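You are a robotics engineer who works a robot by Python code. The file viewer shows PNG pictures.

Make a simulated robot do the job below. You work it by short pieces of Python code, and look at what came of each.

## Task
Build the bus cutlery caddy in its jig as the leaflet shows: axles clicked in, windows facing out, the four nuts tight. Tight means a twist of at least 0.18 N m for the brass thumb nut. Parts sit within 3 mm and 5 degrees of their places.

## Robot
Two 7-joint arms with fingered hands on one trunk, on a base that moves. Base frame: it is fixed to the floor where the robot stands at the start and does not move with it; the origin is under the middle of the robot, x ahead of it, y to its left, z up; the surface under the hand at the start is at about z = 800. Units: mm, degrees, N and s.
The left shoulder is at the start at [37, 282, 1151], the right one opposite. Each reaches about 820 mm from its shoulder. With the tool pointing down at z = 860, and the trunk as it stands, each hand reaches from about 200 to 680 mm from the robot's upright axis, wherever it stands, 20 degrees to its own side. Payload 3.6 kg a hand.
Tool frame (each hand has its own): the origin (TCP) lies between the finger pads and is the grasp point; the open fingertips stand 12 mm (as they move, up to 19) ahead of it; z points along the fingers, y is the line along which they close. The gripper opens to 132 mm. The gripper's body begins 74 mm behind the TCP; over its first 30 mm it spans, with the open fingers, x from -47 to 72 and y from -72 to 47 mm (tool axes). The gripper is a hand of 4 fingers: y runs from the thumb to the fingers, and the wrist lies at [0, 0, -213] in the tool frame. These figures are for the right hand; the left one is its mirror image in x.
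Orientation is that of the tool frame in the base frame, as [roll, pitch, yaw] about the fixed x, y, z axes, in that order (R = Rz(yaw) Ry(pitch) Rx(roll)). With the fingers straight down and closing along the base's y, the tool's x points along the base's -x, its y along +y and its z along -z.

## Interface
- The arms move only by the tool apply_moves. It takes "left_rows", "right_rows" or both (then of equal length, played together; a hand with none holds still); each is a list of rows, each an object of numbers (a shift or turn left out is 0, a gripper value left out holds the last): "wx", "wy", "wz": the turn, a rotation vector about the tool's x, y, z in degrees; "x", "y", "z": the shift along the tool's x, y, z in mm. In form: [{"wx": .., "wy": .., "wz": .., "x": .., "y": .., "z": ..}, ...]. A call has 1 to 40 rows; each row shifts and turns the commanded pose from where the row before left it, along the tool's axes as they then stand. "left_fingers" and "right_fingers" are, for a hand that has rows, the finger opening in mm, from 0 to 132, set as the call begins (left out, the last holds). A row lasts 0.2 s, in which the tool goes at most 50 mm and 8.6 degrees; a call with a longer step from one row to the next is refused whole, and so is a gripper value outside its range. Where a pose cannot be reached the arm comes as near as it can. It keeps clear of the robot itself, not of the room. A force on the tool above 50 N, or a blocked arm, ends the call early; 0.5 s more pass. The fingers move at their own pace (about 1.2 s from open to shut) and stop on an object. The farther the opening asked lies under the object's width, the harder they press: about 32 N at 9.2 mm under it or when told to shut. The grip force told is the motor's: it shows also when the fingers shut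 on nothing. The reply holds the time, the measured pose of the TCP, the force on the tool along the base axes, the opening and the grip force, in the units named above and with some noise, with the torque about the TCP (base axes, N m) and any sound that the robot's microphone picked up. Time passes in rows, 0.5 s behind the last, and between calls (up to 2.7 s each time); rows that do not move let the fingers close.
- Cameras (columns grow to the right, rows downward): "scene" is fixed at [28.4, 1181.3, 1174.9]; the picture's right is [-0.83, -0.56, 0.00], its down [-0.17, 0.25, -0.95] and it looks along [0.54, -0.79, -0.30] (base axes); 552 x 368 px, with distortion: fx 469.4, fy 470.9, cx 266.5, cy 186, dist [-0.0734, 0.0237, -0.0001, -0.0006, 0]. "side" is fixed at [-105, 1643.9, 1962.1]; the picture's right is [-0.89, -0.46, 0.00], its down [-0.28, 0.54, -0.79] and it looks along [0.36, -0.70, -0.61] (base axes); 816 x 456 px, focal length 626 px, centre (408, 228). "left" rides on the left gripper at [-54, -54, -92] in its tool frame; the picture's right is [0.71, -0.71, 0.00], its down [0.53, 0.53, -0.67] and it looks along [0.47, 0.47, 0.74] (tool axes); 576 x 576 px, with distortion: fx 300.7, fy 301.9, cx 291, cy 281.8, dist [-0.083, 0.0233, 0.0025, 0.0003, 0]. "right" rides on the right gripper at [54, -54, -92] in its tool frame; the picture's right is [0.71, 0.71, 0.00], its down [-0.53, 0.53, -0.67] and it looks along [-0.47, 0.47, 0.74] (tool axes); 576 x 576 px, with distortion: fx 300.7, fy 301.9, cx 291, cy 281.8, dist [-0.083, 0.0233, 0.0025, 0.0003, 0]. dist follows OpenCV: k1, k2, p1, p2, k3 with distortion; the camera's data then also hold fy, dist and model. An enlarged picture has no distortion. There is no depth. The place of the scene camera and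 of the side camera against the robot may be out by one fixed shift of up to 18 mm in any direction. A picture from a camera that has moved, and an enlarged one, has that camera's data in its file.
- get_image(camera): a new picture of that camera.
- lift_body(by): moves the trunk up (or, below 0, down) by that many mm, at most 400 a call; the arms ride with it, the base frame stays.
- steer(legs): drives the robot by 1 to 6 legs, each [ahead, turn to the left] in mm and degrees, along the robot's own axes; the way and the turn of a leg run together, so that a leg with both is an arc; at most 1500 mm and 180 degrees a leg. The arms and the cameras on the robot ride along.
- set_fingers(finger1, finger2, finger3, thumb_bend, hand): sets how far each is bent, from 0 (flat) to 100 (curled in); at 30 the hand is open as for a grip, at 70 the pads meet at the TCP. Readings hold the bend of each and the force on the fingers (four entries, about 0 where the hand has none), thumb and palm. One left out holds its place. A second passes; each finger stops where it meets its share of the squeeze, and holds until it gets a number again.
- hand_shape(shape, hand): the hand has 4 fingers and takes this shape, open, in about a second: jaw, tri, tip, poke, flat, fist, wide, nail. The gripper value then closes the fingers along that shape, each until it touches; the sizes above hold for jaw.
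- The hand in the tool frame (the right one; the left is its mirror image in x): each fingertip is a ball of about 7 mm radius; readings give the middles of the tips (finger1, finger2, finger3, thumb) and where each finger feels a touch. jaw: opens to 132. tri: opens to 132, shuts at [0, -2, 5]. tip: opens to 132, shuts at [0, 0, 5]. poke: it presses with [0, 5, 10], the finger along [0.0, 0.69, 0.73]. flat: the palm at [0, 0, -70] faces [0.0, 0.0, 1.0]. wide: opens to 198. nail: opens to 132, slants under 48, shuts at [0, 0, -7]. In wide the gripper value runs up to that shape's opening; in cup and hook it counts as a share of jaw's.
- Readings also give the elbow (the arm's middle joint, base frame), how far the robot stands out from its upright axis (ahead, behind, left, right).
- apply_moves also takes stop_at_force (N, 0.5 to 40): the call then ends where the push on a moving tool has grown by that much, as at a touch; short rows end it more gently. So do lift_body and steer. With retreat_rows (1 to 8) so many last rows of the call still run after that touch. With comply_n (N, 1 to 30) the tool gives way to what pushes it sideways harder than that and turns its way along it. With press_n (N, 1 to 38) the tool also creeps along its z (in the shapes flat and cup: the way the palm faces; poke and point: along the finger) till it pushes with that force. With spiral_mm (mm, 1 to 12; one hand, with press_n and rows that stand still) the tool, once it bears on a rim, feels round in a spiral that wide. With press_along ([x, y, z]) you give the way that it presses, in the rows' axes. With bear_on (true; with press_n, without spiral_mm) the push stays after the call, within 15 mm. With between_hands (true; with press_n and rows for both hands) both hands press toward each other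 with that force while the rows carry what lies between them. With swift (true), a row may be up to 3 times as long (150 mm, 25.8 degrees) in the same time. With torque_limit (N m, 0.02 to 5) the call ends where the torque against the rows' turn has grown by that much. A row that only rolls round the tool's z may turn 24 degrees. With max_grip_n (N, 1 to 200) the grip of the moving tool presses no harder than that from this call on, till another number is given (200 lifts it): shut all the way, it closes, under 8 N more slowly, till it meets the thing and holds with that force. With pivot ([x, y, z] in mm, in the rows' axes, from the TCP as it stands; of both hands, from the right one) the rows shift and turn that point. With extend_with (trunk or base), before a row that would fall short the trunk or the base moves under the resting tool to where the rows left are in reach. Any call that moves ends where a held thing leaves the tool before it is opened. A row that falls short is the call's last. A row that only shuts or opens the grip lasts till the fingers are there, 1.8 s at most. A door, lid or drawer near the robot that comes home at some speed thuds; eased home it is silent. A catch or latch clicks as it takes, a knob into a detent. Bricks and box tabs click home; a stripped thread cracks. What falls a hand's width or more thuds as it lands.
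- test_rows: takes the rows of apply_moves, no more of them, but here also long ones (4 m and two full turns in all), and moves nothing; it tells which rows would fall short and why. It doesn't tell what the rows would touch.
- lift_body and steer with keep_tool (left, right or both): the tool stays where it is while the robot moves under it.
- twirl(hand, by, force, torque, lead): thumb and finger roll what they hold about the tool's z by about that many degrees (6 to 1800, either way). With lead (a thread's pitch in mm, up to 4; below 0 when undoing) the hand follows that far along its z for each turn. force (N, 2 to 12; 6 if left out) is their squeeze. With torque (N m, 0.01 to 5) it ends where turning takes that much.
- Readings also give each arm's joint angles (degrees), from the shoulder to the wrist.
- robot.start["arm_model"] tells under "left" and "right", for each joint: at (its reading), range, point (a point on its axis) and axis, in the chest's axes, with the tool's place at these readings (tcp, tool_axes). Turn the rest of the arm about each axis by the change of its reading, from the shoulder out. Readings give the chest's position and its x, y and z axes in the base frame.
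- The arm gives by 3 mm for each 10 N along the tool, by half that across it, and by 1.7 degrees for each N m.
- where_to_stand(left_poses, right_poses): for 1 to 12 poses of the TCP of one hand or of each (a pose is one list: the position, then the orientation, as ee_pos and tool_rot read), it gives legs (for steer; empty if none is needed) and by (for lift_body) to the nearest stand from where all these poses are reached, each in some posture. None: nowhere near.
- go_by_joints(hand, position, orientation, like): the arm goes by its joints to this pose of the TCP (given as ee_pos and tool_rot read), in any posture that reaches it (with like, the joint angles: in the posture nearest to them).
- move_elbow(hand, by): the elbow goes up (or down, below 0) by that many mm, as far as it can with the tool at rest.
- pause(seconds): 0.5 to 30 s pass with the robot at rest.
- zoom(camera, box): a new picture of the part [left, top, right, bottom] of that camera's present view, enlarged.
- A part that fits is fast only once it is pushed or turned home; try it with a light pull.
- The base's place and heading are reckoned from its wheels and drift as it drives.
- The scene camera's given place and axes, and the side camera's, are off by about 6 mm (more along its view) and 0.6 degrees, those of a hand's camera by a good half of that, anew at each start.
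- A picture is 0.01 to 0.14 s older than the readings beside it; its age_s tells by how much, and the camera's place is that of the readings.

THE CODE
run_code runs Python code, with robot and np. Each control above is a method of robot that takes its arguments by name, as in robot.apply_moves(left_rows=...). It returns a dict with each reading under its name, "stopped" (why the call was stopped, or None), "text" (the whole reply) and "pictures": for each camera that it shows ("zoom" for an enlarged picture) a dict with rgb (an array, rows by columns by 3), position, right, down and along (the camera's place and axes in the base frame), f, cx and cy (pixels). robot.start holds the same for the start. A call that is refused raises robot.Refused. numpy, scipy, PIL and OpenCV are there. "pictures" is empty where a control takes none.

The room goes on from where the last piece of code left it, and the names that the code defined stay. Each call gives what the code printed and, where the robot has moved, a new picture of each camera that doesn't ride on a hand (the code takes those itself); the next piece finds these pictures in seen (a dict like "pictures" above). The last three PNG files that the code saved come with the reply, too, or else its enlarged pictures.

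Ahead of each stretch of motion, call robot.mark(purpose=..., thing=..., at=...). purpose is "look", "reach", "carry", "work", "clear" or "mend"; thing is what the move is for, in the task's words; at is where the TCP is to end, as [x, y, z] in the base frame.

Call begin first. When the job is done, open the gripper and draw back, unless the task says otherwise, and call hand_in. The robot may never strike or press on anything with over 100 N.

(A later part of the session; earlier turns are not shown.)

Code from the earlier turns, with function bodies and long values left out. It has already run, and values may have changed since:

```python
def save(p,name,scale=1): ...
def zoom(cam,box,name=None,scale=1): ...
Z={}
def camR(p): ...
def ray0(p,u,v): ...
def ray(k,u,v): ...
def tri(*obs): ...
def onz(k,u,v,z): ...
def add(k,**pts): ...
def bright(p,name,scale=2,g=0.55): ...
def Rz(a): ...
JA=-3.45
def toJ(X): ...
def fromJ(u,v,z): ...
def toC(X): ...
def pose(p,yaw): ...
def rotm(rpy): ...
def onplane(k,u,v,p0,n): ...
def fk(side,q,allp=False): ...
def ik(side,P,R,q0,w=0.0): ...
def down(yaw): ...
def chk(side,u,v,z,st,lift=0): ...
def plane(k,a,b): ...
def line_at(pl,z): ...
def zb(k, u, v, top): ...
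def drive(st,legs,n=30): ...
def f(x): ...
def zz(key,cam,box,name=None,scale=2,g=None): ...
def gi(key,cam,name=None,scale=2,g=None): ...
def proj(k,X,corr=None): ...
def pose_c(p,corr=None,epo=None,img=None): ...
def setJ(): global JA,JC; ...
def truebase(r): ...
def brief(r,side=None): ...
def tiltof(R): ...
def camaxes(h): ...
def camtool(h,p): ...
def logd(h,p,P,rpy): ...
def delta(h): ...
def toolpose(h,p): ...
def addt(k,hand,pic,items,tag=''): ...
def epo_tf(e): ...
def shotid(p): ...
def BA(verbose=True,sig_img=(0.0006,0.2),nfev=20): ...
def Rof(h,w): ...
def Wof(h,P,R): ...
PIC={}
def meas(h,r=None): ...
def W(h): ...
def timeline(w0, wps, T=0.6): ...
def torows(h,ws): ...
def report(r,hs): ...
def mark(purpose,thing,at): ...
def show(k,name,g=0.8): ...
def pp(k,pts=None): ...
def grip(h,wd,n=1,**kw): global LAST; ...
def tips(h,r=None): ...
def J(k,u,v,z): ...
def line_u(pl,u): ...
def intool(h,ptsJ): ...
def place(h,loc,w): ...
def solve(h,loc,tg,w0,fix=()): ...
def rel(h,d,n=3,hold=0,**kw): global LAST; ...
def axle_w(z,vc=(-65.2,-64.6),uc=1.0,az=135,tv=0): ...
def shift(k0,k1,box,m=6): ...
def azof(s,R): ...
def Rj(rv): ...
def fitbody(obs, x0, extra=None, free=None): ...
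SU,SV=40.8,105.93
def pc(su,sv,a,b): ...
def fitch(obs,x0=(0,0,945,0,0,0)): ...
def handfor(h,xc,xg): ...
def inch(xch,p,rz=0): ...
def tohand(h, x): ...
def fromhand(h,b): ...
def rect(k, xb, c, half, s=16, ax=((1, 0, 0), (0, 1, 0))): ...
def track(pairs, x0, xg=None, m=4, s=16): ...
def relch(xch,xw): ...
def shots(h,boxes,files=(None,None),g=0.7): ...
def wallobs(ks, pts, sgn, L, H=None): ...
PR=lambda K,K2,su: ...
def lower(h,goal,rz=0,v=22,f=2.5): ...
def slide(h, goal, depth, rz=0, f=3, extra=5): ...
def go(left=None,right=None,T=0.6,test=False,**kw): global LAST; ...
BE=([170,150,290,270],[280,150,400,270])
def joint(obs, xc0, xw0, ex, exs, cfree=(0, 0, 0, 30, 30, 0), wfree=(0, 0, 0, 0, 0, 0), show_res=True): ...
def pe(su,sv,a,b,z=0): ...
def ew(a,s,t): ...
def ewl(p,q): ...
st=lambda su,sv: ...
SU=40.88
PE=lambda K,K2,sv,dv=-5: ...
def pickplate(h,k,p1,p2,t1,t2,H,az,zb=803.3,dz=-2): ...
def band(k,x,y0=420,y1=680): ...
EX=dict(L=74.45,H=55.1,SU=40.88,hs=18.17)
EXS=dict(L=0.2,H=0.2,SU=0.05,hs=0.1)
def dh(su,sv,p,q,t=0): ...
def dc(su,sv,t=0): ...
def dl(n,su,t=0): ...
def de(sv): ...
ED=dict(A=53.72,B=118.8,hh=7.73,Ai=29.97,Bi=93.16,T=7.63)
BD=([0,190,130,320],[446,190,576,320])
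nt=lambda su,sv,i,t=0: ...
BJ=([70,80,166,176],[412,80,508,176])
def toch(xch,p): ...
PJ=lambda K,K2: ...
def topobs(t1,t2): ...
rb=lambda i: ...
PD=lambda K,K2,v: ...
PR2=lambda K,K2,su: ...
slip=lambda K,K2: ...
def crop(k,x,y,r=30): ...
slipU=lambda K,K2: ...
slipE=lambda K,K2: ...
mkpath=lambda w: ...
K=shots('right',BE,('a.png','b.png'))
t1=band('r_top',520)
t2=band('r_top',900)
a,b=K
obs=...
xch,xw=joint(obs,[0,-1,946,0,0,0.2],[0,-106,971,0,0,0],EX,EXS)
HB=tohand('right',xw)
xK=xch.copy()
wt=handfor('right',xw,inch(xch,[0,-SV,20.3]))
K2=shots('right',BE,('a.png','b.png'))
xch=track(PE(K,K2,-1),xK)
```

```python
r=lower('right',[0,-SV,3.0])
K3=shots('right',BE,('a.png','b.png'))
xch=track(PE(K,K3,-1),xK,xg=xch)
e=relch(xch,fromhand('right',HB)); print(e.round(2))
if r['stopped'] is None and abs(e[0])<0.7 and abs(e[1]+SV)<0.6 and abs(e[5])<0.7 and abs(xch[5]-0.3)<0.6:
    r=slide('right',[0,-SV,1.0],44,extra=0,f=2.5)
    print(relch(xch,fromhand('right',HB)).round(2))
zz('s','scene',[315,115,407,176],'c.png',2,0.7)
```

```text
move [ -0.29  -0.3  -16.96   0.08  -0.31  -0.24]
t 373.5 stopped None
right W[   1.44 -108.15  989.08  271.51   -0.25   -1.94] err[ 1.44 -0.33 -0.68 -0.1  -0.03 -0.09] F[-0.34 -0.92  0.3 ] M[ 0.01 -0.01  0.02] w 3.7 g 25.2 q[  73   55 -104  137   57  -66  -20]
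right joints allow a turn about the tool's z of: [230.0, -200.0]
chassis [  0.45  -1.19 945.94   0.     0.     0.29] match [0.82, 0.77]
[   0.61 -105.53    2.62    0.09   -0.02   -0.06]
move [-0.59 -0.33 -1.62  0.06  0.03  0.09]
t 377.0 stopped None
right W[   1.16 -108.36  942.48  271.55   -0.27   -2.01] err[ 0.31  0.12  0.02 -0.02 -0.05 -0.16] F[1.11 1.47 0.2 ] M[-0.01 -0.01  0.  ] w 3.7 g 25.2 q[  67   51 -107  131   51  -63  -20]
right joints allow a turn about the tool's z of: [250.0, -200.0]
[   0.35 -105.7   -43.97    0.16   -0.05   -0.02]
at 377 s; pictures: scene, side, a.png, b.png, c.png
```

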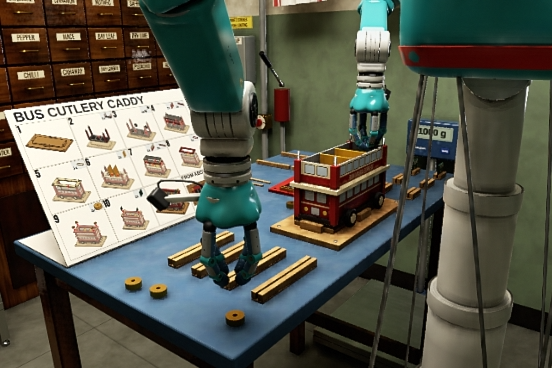

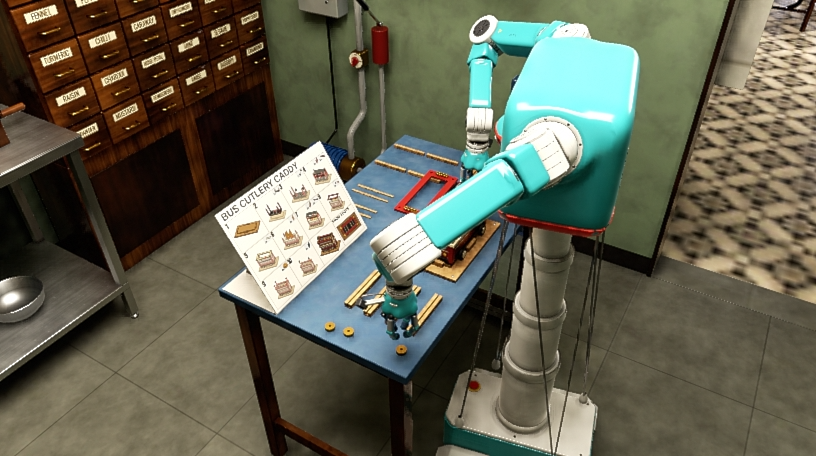

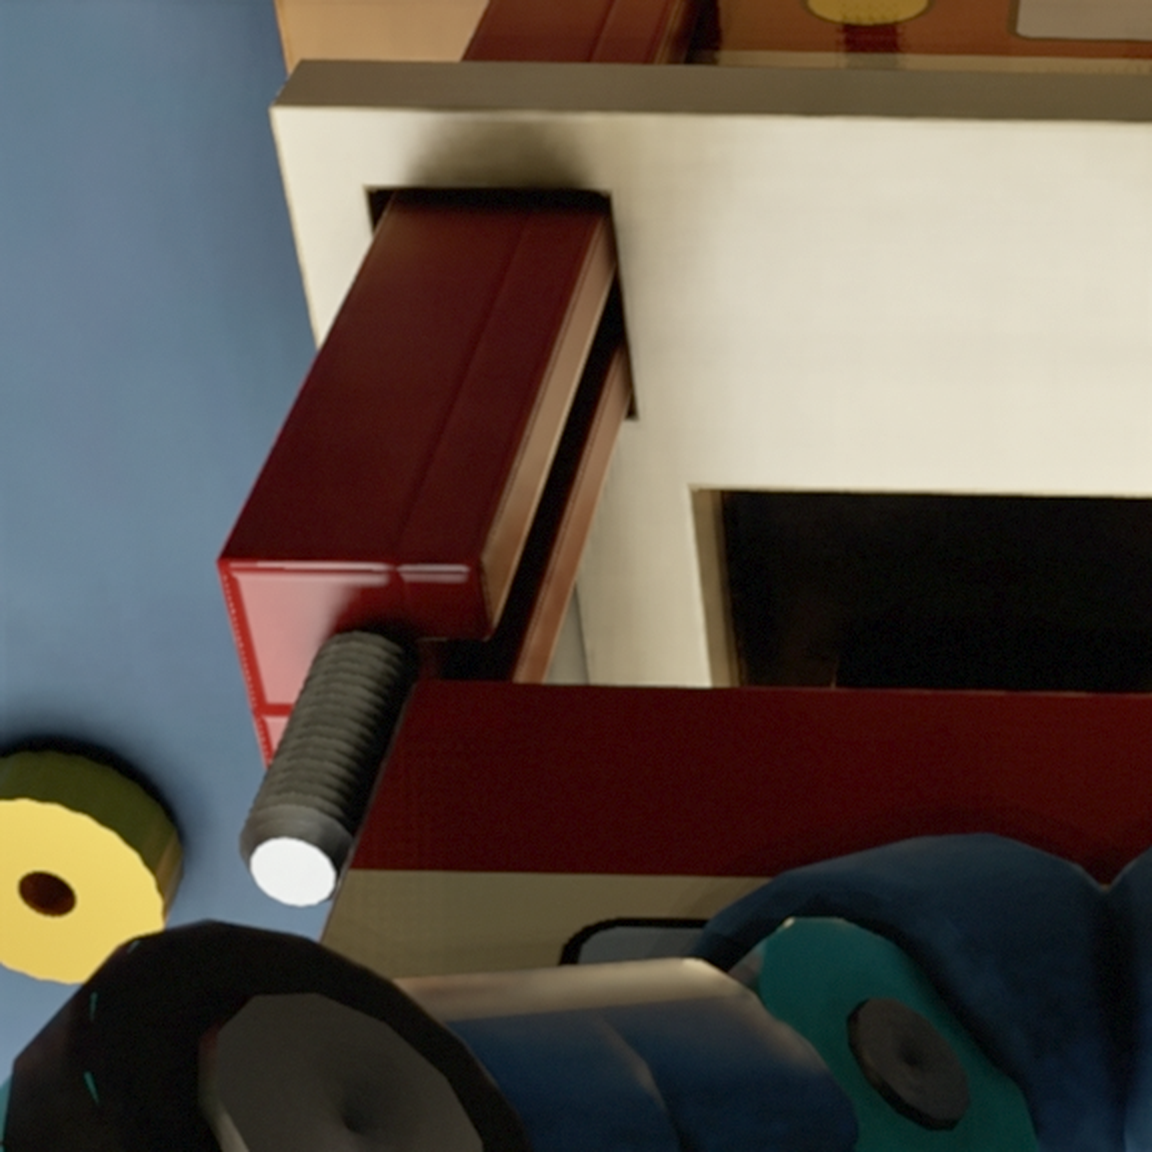

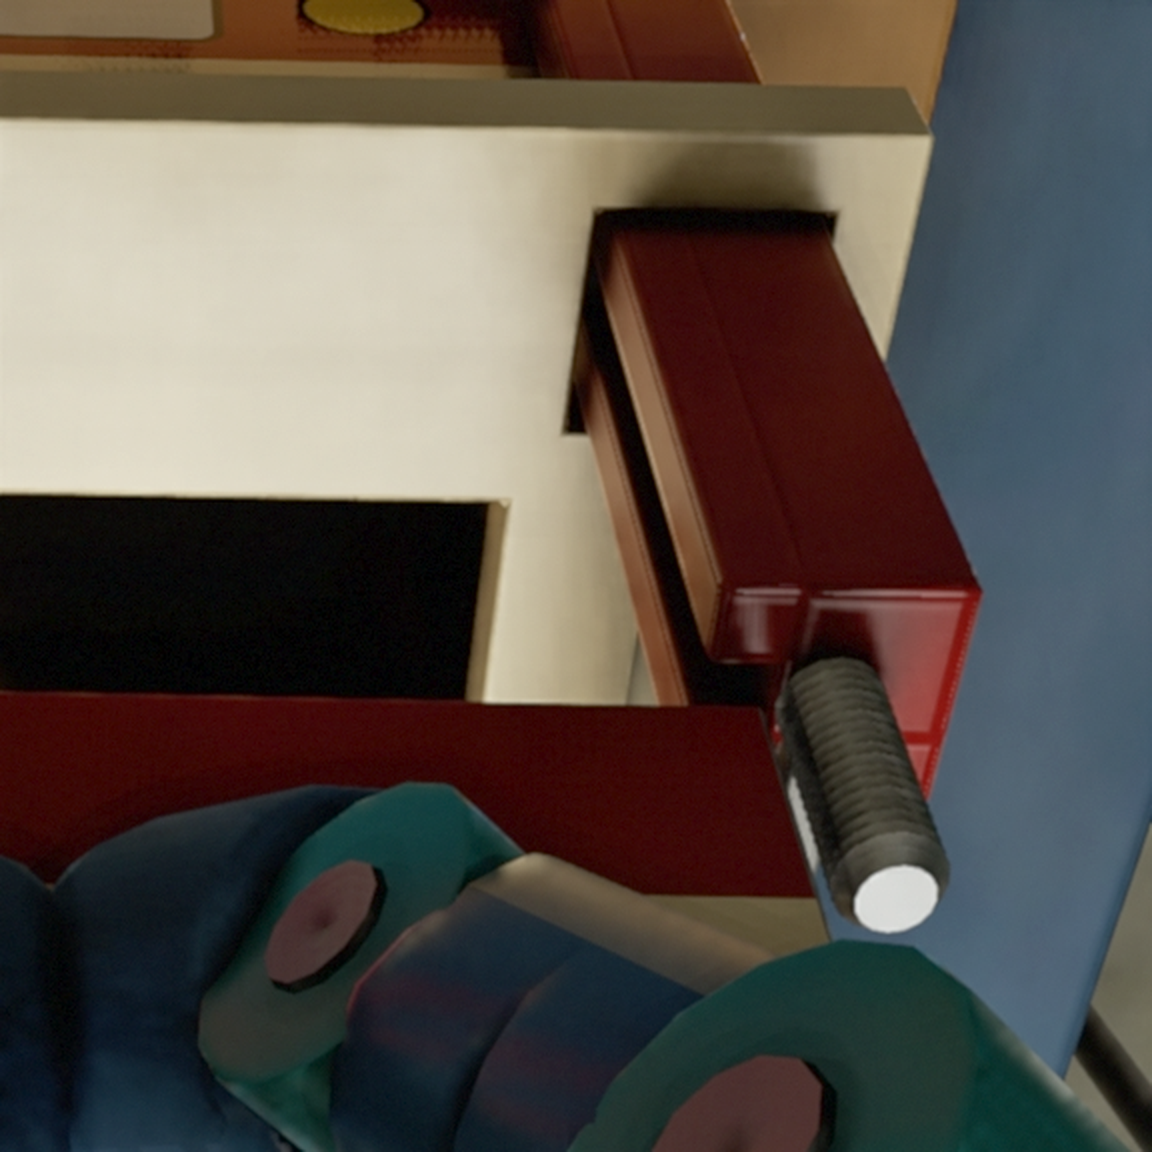

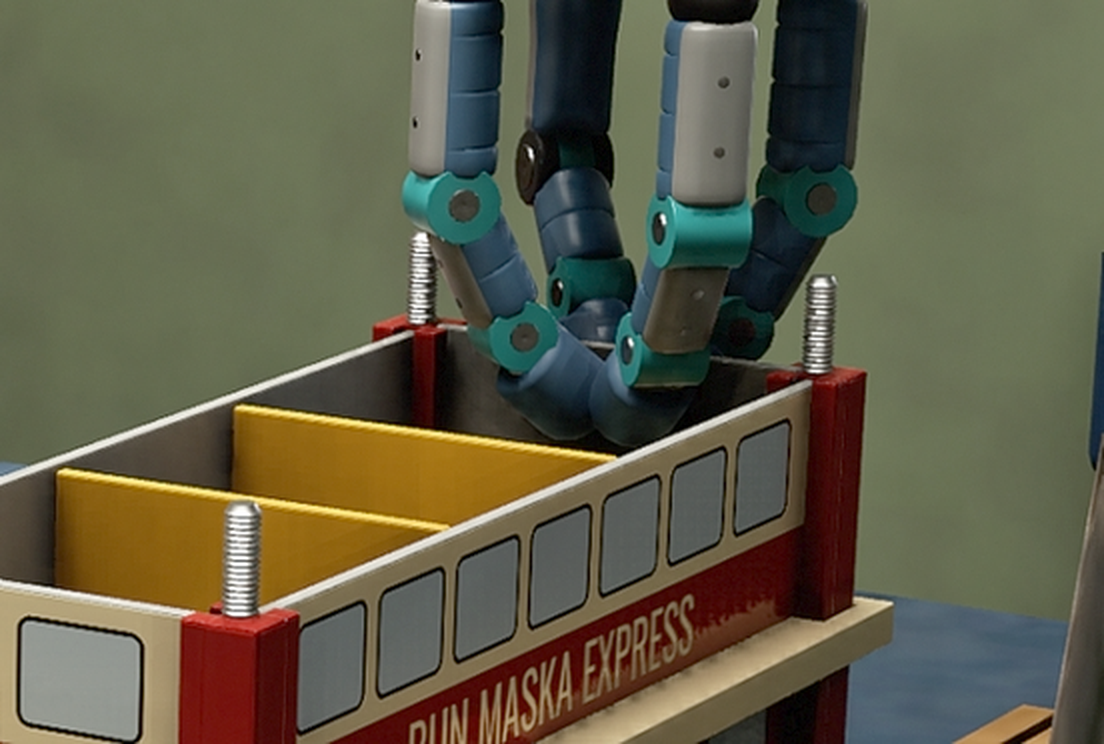

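```python
w=W('right')
path=[((w[0],w[1],962,*w[3:]),60),((4,-112,994,266),110),((60,-150,996,240),200),((135,-175,930,200),220),((152,-175,858,180),130)]
ok=go(right=path,test=2)
if ok:
    mark('clear','rear upper end wall',(4,-112,994))
    r=grip('right',26,n=2)
    mark('reach','red roof',(152,-175,814))
    r=go(right=path)
    zz('s','scene',[280,120,400,200],'c.png',2,0.7)
    show(PIC['right'],'a.png',0.7)
print(ED,BD,BJ)
```

```text
18 rows
every row is in reach
[[   1.2 -108.4  942.5  271.5   -0.3   -2. ]
 [   1.2 -108.4  944.5  271.5   -0.3   -2. ]
 [   1.2 -108.4  950.1  271.5   -0.3   -2. ]
 [   1.7 -109.   961.6  270.5   -0.2   -1.6]
 [   4.2 -111.3  976.2  268.1   -0.1   -1. ]
 [  11.8 -116.9  987.6  263.3   -0.1   -0.4]
 [  24.  -125.5  994.1  256.8   -0.    -0. ]
 [  39.9 -136.3  994.9  249.3    0.     0. ]
 [  55.8 -145.6  991.8  241.6    0.     0. ]
 [  71.  -153.   984.7  234.     0.     0. ]
 [  85.6 -158.5  973.5  226.4    0.     0. ]
 [  99.9 -163.3  960.9  218.7    0.     0. ]
 [ 114.2 -168.1  948.2  211.1    0.     0. ]
 [ 126.7 -171.8  933.2  203.6    0.     0. ]
 [ 136.6 -174.1  914.6  196.5    0.     0. ]
 [ 143.8 -175.   892.7  189.6    0.     0. ]
 [ 148.3 -175.   873.8  184.4    0.     0. ]
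 [ 151.  -175.   862.2  181.2    0.     0. ]
 [ 152.  -175.   858.   180.     0.     0. ]]
t 378.4 stopped None
right W[   1.14 -108.78  942.58  271.51   -0.27   -1.99] err[ 0.28 -0.29  0.12 -0.06 -0.05 -0.14] F[ 1.02 -0.23 -0.1 ] M[ 0.01 -0.02  0.02] w 26.6 g 0.0 q[  67   52 -107  131   51  -63  -20]
right joints allow a turn about the tool's z of: [250.0, -200.0]
tips [[20.1, 0.1, 4.9], [0.1, 19.5, 5.7], [-20.3, -0.3, 4.5], [-0.9, -19.7, 4.7]] forces [0.0, 0.0, 0.0, 0.0, 0.0, 0.0] bend [62.0, 62.0, 62.0, 62.0] {}
t 382.4 stopped None
right W[ 151.57 -173.74  858.52  180.3     0.25    0.08] err[-0.43  1.26  0.52  0.3   0.25  0.08] F[ 1.03  1.17 -0.9 ] M[ 0.   -0.03  0.  ] w 26.5 g 0.1 q[ 56  53 -95  95  67 -53  28]
right joints allow a turn about the tool's z of: [220.0, -210.0]
{'A': 53.72, 'B': 118.8, 'hh': 7.73, 'Ai': 30.12, 'Bi': 93.16, 'T': 7.5, 'nv': 31.05, 'nw': 2.42, 'nd': 9.05} ([0, 190, 130, 320], [446, 190, 576, 320]) ([70, 80, 166, 176], [412, 80, 508, 176])
at 382 s; pictures: scene, side, c.png, a.png
```

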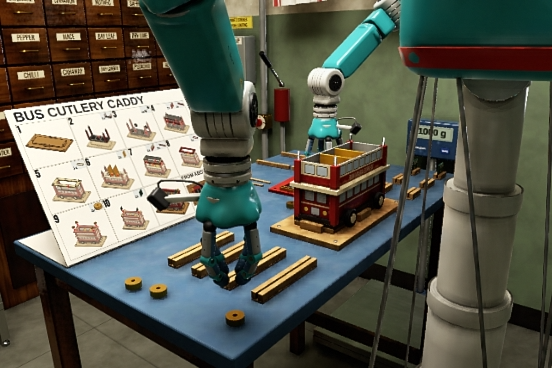

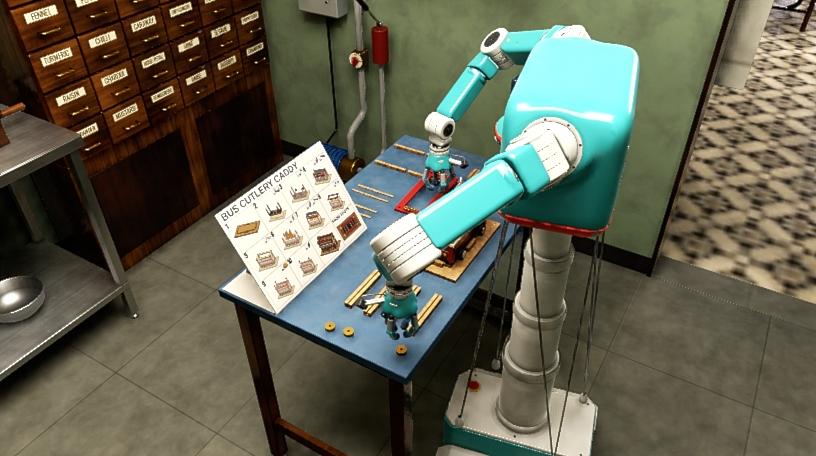

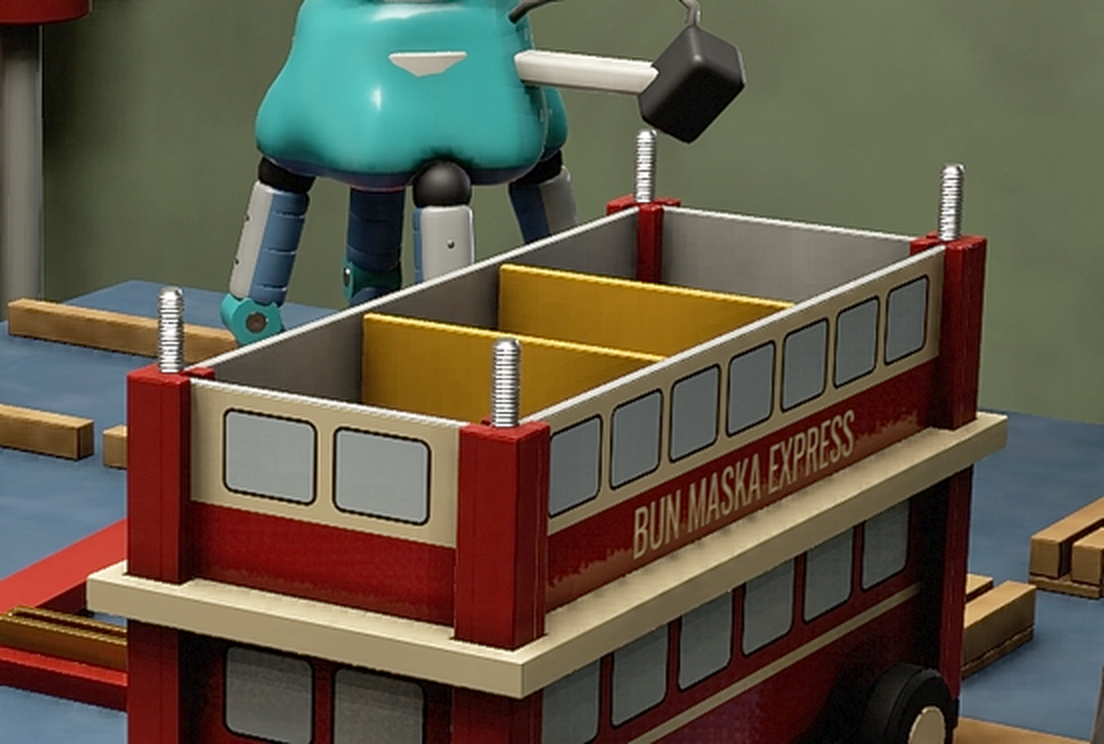

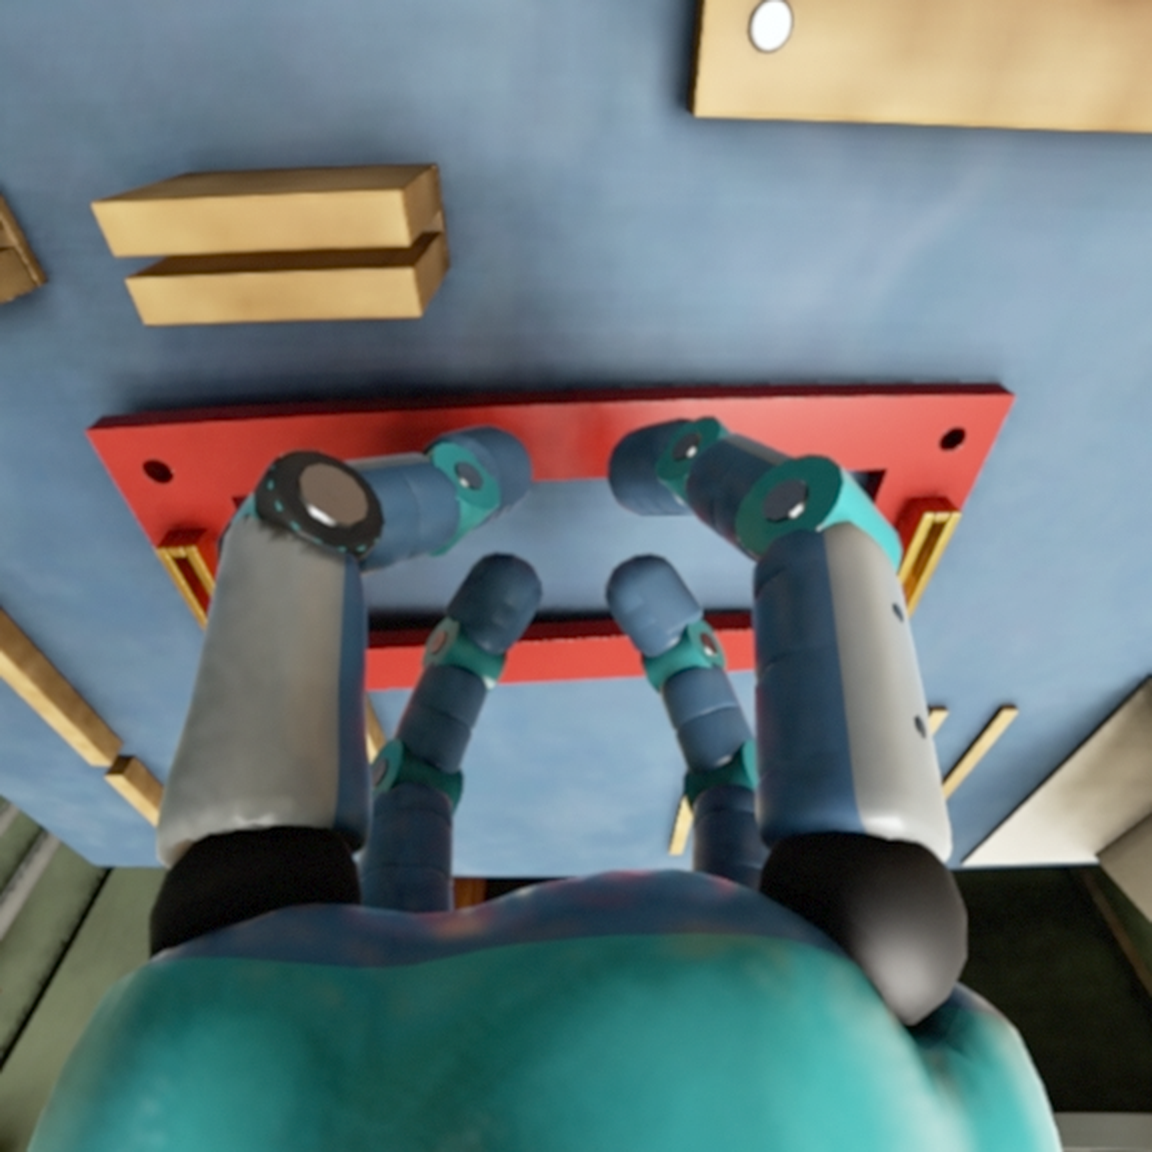

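```python
zz('ra','right',[30,180,150,300],'a.png',2,0.7); zz('rb','right',[410,170,530,290],'b.png',2,0.7); zz('rc','right',[200,180,376,356],'c.png',2,0.7)
```

```text
at 382 s; pictures: a.png, b.png, c.png
```

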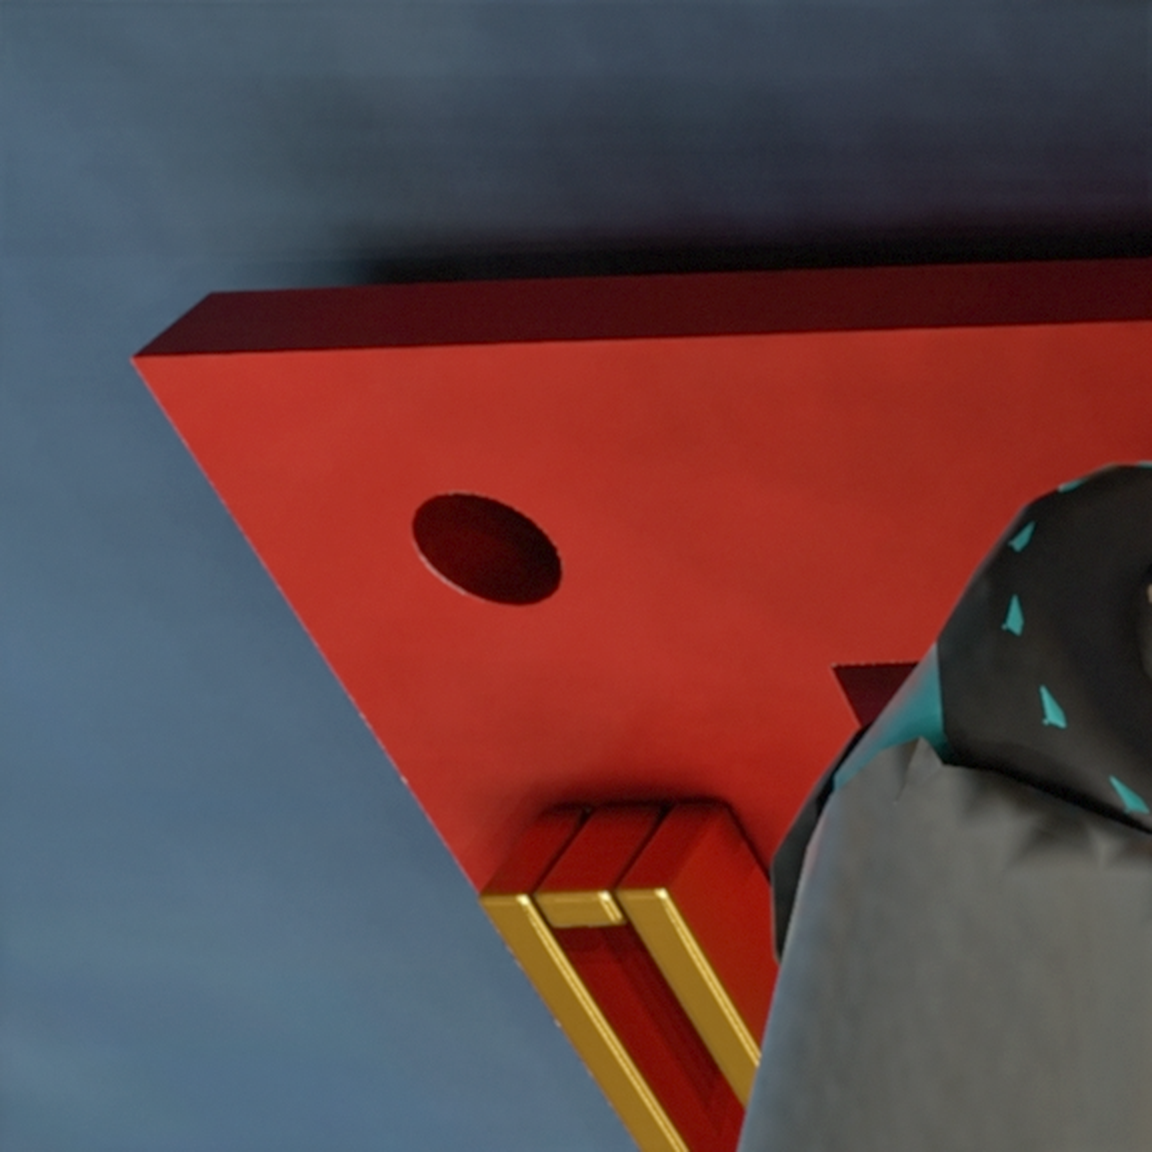

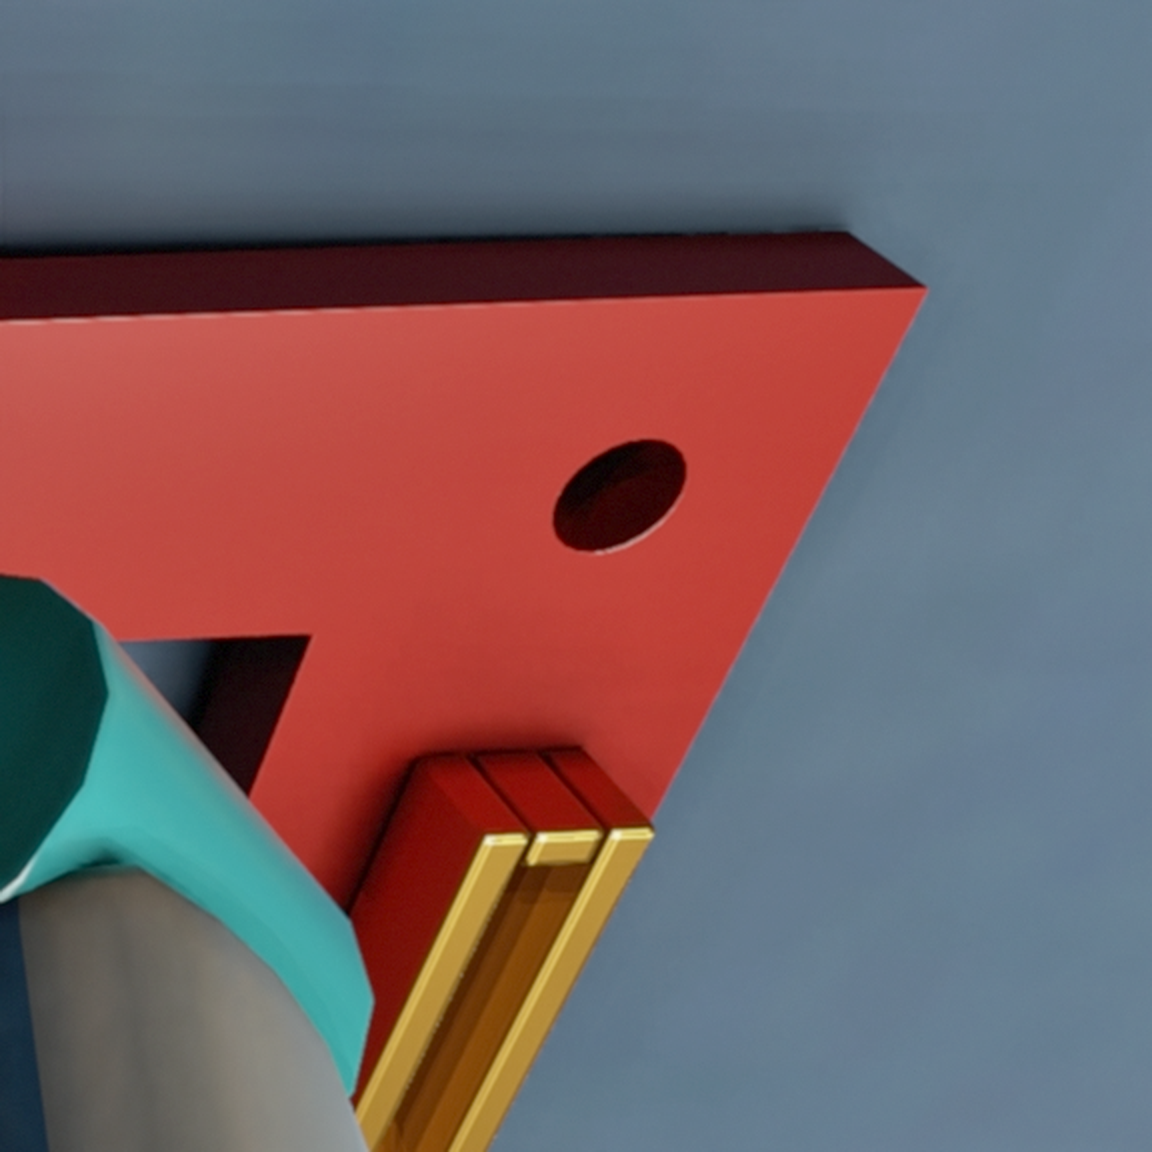

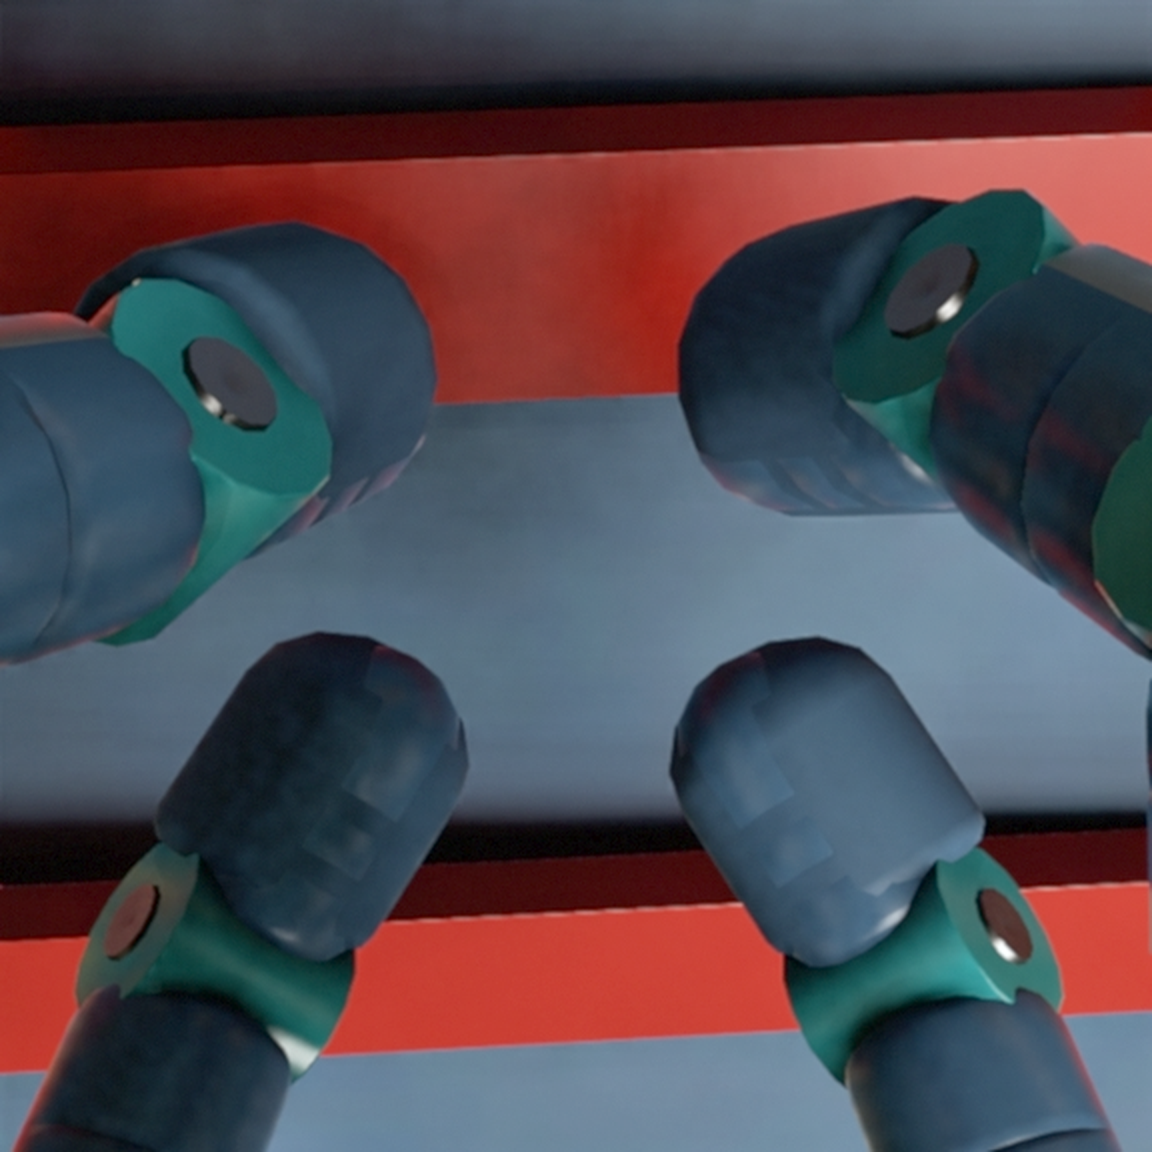

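```python
ER={'A':53.72,'B':118.8,'Ai':30.1,'Bi':93.2,'T':7.5,'HL':22,'Hc':105.9,'Hw':4.5,'Hh':8.5}
ERS={'A':0.3,'B':0.3,'Ai':1,'Bi':2,'T':1,'HL':3,'Hc':3,'Hw':2,'Hh':3}
rh=lambda su,sv:[su*SU,sv*SV,0]
wc=lambda su,sv:(lambda e:[su*e['Ai'],sv*e['Bi'],0])
hc=lambda su,sv,o,t:(lambda e:[su*e['HL'],sv*(e['Hc']+o*e['Hw']),t*e['Hh']])
obs=[('ra',(131,357),dc(-1,-1)),('ra',(211,293),dc(-1,-1,1)),('ra',(487,549),rh(-1,-1)),('ra',(832,665),wc(-1,-1)),('ra',(403,778),de(-1)),('ra',(479,896),hc(-1,-1,1,1)),('ra',(668,888),hc(-1,-1,-1,1)),('ra',(721,803),hc(-1,-1,-1,0)),
('rb',(929,288),dc(-1,1)),('rb',(848,231),dc(-1,1,1)),('rb',(620,496),rh(-1,1)),('rb',(311,634),wc(-1,1)),('rb',(760,612),de(1)),('rb',(656,827),hc(-1,1,1,1)),('rb',(483,834),hc(-1,1,-1,1)),('rb',(415,757),hc(-1,1,-1,0)),('rb',(581,747),hc(-1,1,1,0)),
('rc',(560,155),dl('A',-1)),('rc',(560,107),dl('A',-1,1)),('rc',(560,399),dl('Ai',-1)),('rc',(560,913),dl('Ai',1)),('rc',(560,858),dl('Ai',1,1)),('rc',(560,1043),dl('A',1)),('rc',(30,1071),dl('A',1)),('rc',(1130,1012),dl('A',1))]
_,xr=joint([('w',)+o for o in obs],[0,0,946,0,0,0],[193,-175,814,-3.4,0,0.6],ER,ERS,cfree=(1,1,1,1,1,1))
P=xr[:3]+Rj(xr[3:])@np.array([-41.9,0,0.6]); print(P)
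print(Wof('right',fromJ(*P),Rz(JA)@Rj(xr[3:])@Rz(-JA)@toolpose('right',Z[PIC['right']])[1]), W('right'))
```

```text
chassis [  0.   0. 946.   0.   0.   0.] part [ 195.13 -175.58  814.94   -3.49   -0.21    0.59] {'A': np.float64(53.75), 'B': np.float64(118.74), 'Ai': np.float64(31.87), 'Bi': np.float64(89.85), 'T': np.float64(7.73), 'HL': np.float64(22.01), 'Hc': np.float64(105.9), 'Hw': np.float64(5.54), 'Hh': np.float64(8.55)} off []
rel [ 195.13 -175.58 -131.06   -3.49   -0.21    0.59] sd [0.06 0.07 0.07 0.06 0.08 0.04]
[[-1, 1], [0, -1], [0, 0], [0, 1], [0], [0, 0], [-2, 0], [4, -2], [0, 0], [0, 0], [0, -1], [0, -1], [0], [-2, 0], [0, 0], [3, -1], [2, 2], [0], [2], [0], [0], [0], [0], [1], [0]]
[ 153.23 -175.98  815.4 ]
[ 153.23 -175.98  815.4   180.88    0.03    3.57] [ 151.57 -173.74  858.52  180.3     0.25    0.08]
at 382 s; pictures: none, as the robot has not moved
```

```python
ER={'A':53.75,'B':118.74,'Ai':31.87,'Bi':89.85,'T':7.73,'HL':22.0,'Hc':105.9,'Hw':5.54,'Hh':8.55}
P=xr[:3]+Rj(xr[3:])@np.array([-42.8,0,0.2]); wp=(*P,180.59,-0.21,3.49); print(np.round(wp,2))
mkpath=lambda w:[((w[0],w[1],845,w[3],-0.5,2),50),((146,-171,972,180.5,-1,0),150),((55,-88,998,180.4,-1.4,0),170),((-28,-14,994,180.3,-1.4,0),150),((-42.5,-1,982,180.3,-1.4,0),60)]
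ok=go(right=[(wp,60)]+mkpath(wp),test=2)
if ok:
    r=go(right=[((wp[0],wp[1],835,*wp[3:]),50),(wp,35)],T=0.4,right_fingers=56)
    show(PIC['right'],'a.png',0.7)
```

```text
[ 152.33 -176.02  814.99  180.59   -0.21    3.49]
24 rows
every row is in reach
[[ 151.6 -173.7  858.5  180.3    0.3    0.1]
 [ 151.6 -173.8  856.5  180.3    0.2    0.2]
 [ 151.7 -174.1  850.9  180.3    0.2    0.7]
 [ 151.9 -174.6  841.7  180.4    0.1    1.4]
 [ 152.1 -175.2  830.5  180.5   -0.     2.3]
 [ 152.2 -175.7  824.2  180.5   -0.2    2.8]
 [ 152.3 -175.9  824.5  180.6   -0.3    3. ]
 [ 152.3 -176.   831.4  180.6   -0.4    2.7]
 [ 152.  -175.8  845.3  180.6   -0.5    2.2]
 [ 151.2 -175.2  865.1  180.6   -0.6    1.7]
 [ 150.  -174.2  890.8  180.6   -0.7    1.3]
 [ 148.6 -173.1  919.8  180.5   -0.8    0.8]
 [ 144.9 -169.8  946.4  180.5   -0.9    0.4]
 [ 134.4 -160.4  966.4  180.5   -1.     0.1]
 [ 117.  -144.6  979.5  180.5   -1.1    0. ]
 [  93.9 -123.5  986.9  180.4   -1.2    0. ]
 [  70.4 -102.2  992.5  180.4   -1.3    0. ]
 [  47.7  -81.6  995.7  180.4   -1.4    0. ]
 [  25.5  -61.7  996.5  180.4   -1.4    0. ]
 [   3.9  -42.5  995.5  180.3   -1.4    0. ]
 [ -14.8  -25.7  993.5  180.3   -1.4    0. ]
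 [ -29.2  -12.9  989.9  180.3   -1.4    0. ]
 [ -37.6   -5.4  986.   180.3   -1.4    0. ]
 [ -41.2   -2.2  983.1  180.3   -1.4    0. ]
 [ -42.5   -1.   982.   180.3   -1.4    0. ]]
t 384.3 stopped None
right W[ 151.69 -175.81  814.45  180.65   -0.36    3.32] err[-0.64  0.2  -0.54  0.06 -0.15 -0.17] F[ 0.25 -0.69  0.5 ] M[ 0.   -0.01 -0.03] w 55.4 g 0.0 q[ 53  47 -96  86  64 -53  28]
right joints allow a turn about the tool's z of: [210.0, -210.0]
at 384 s; pictures: scene, side, a.png
```

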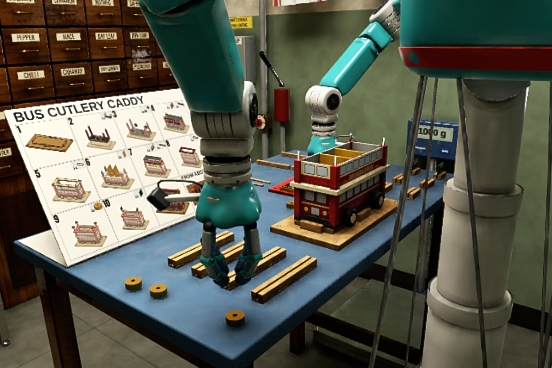

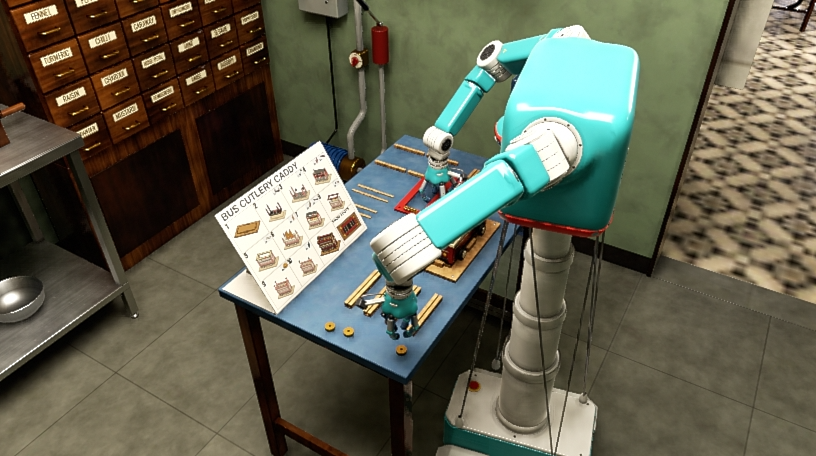

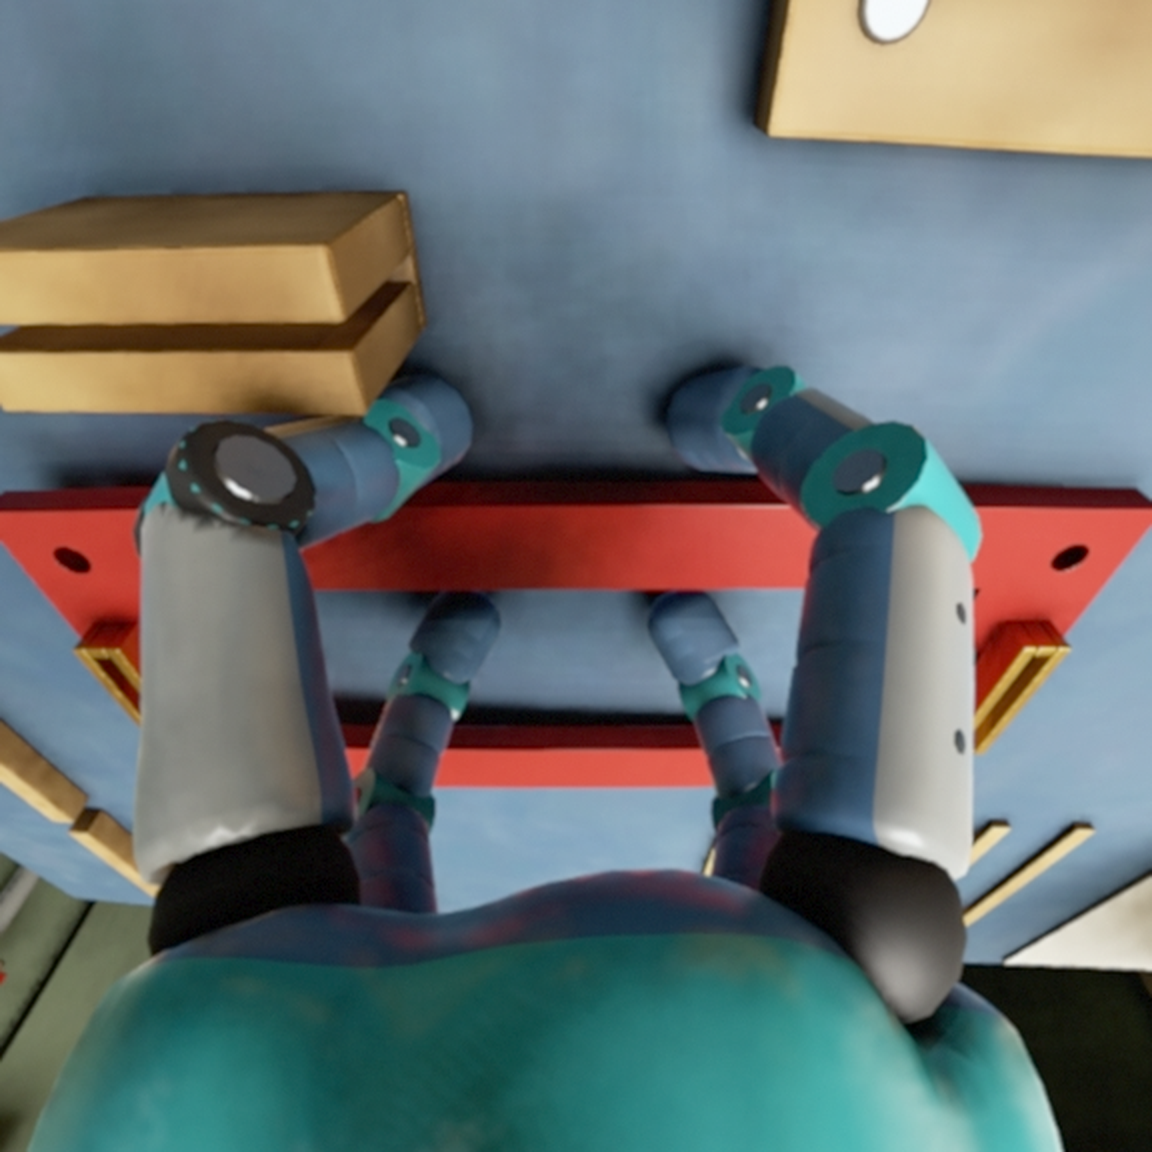

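```python
r=grip('right',0,n=2,max_grip_n=30)
show(PIC['right'],'a.png',0.7)
```

```text
t 386.0 stopped None
right W[ 151.53 -175.9   814.    180.64   -0.31    3.36] err[-0.8   0.12 -1.    0.05 -0.1  -0.13] F[-0.68 -0.34 -0.2 ] M[-0.06  0.03 -0.03] w 29.7 g 30.3 q[ 53  47 -96  86  64 -53  28]
right joints allow a turn about the tool's z of: [210.0, -210.0]
tips [[18.0, 0.2, 4.1], [0.1, 21.6, 4.0], [-21.1, -1.0, 4.2], [0.2, -19.3, 3.1]] forces [29.8, 30.5, 32.8, 0.1, 33.3, 0.0] bend [64.0, 62.0, 62.0, 62.0] {'right_touch': [[15.8, 1.9, 3.5], [3.0, 19.6, 4.0], [-18.3, -3.0, 3.7], [-1.9, -16.0, 4.1]]}
at 386 s; pictures: scene, side, a.png
```

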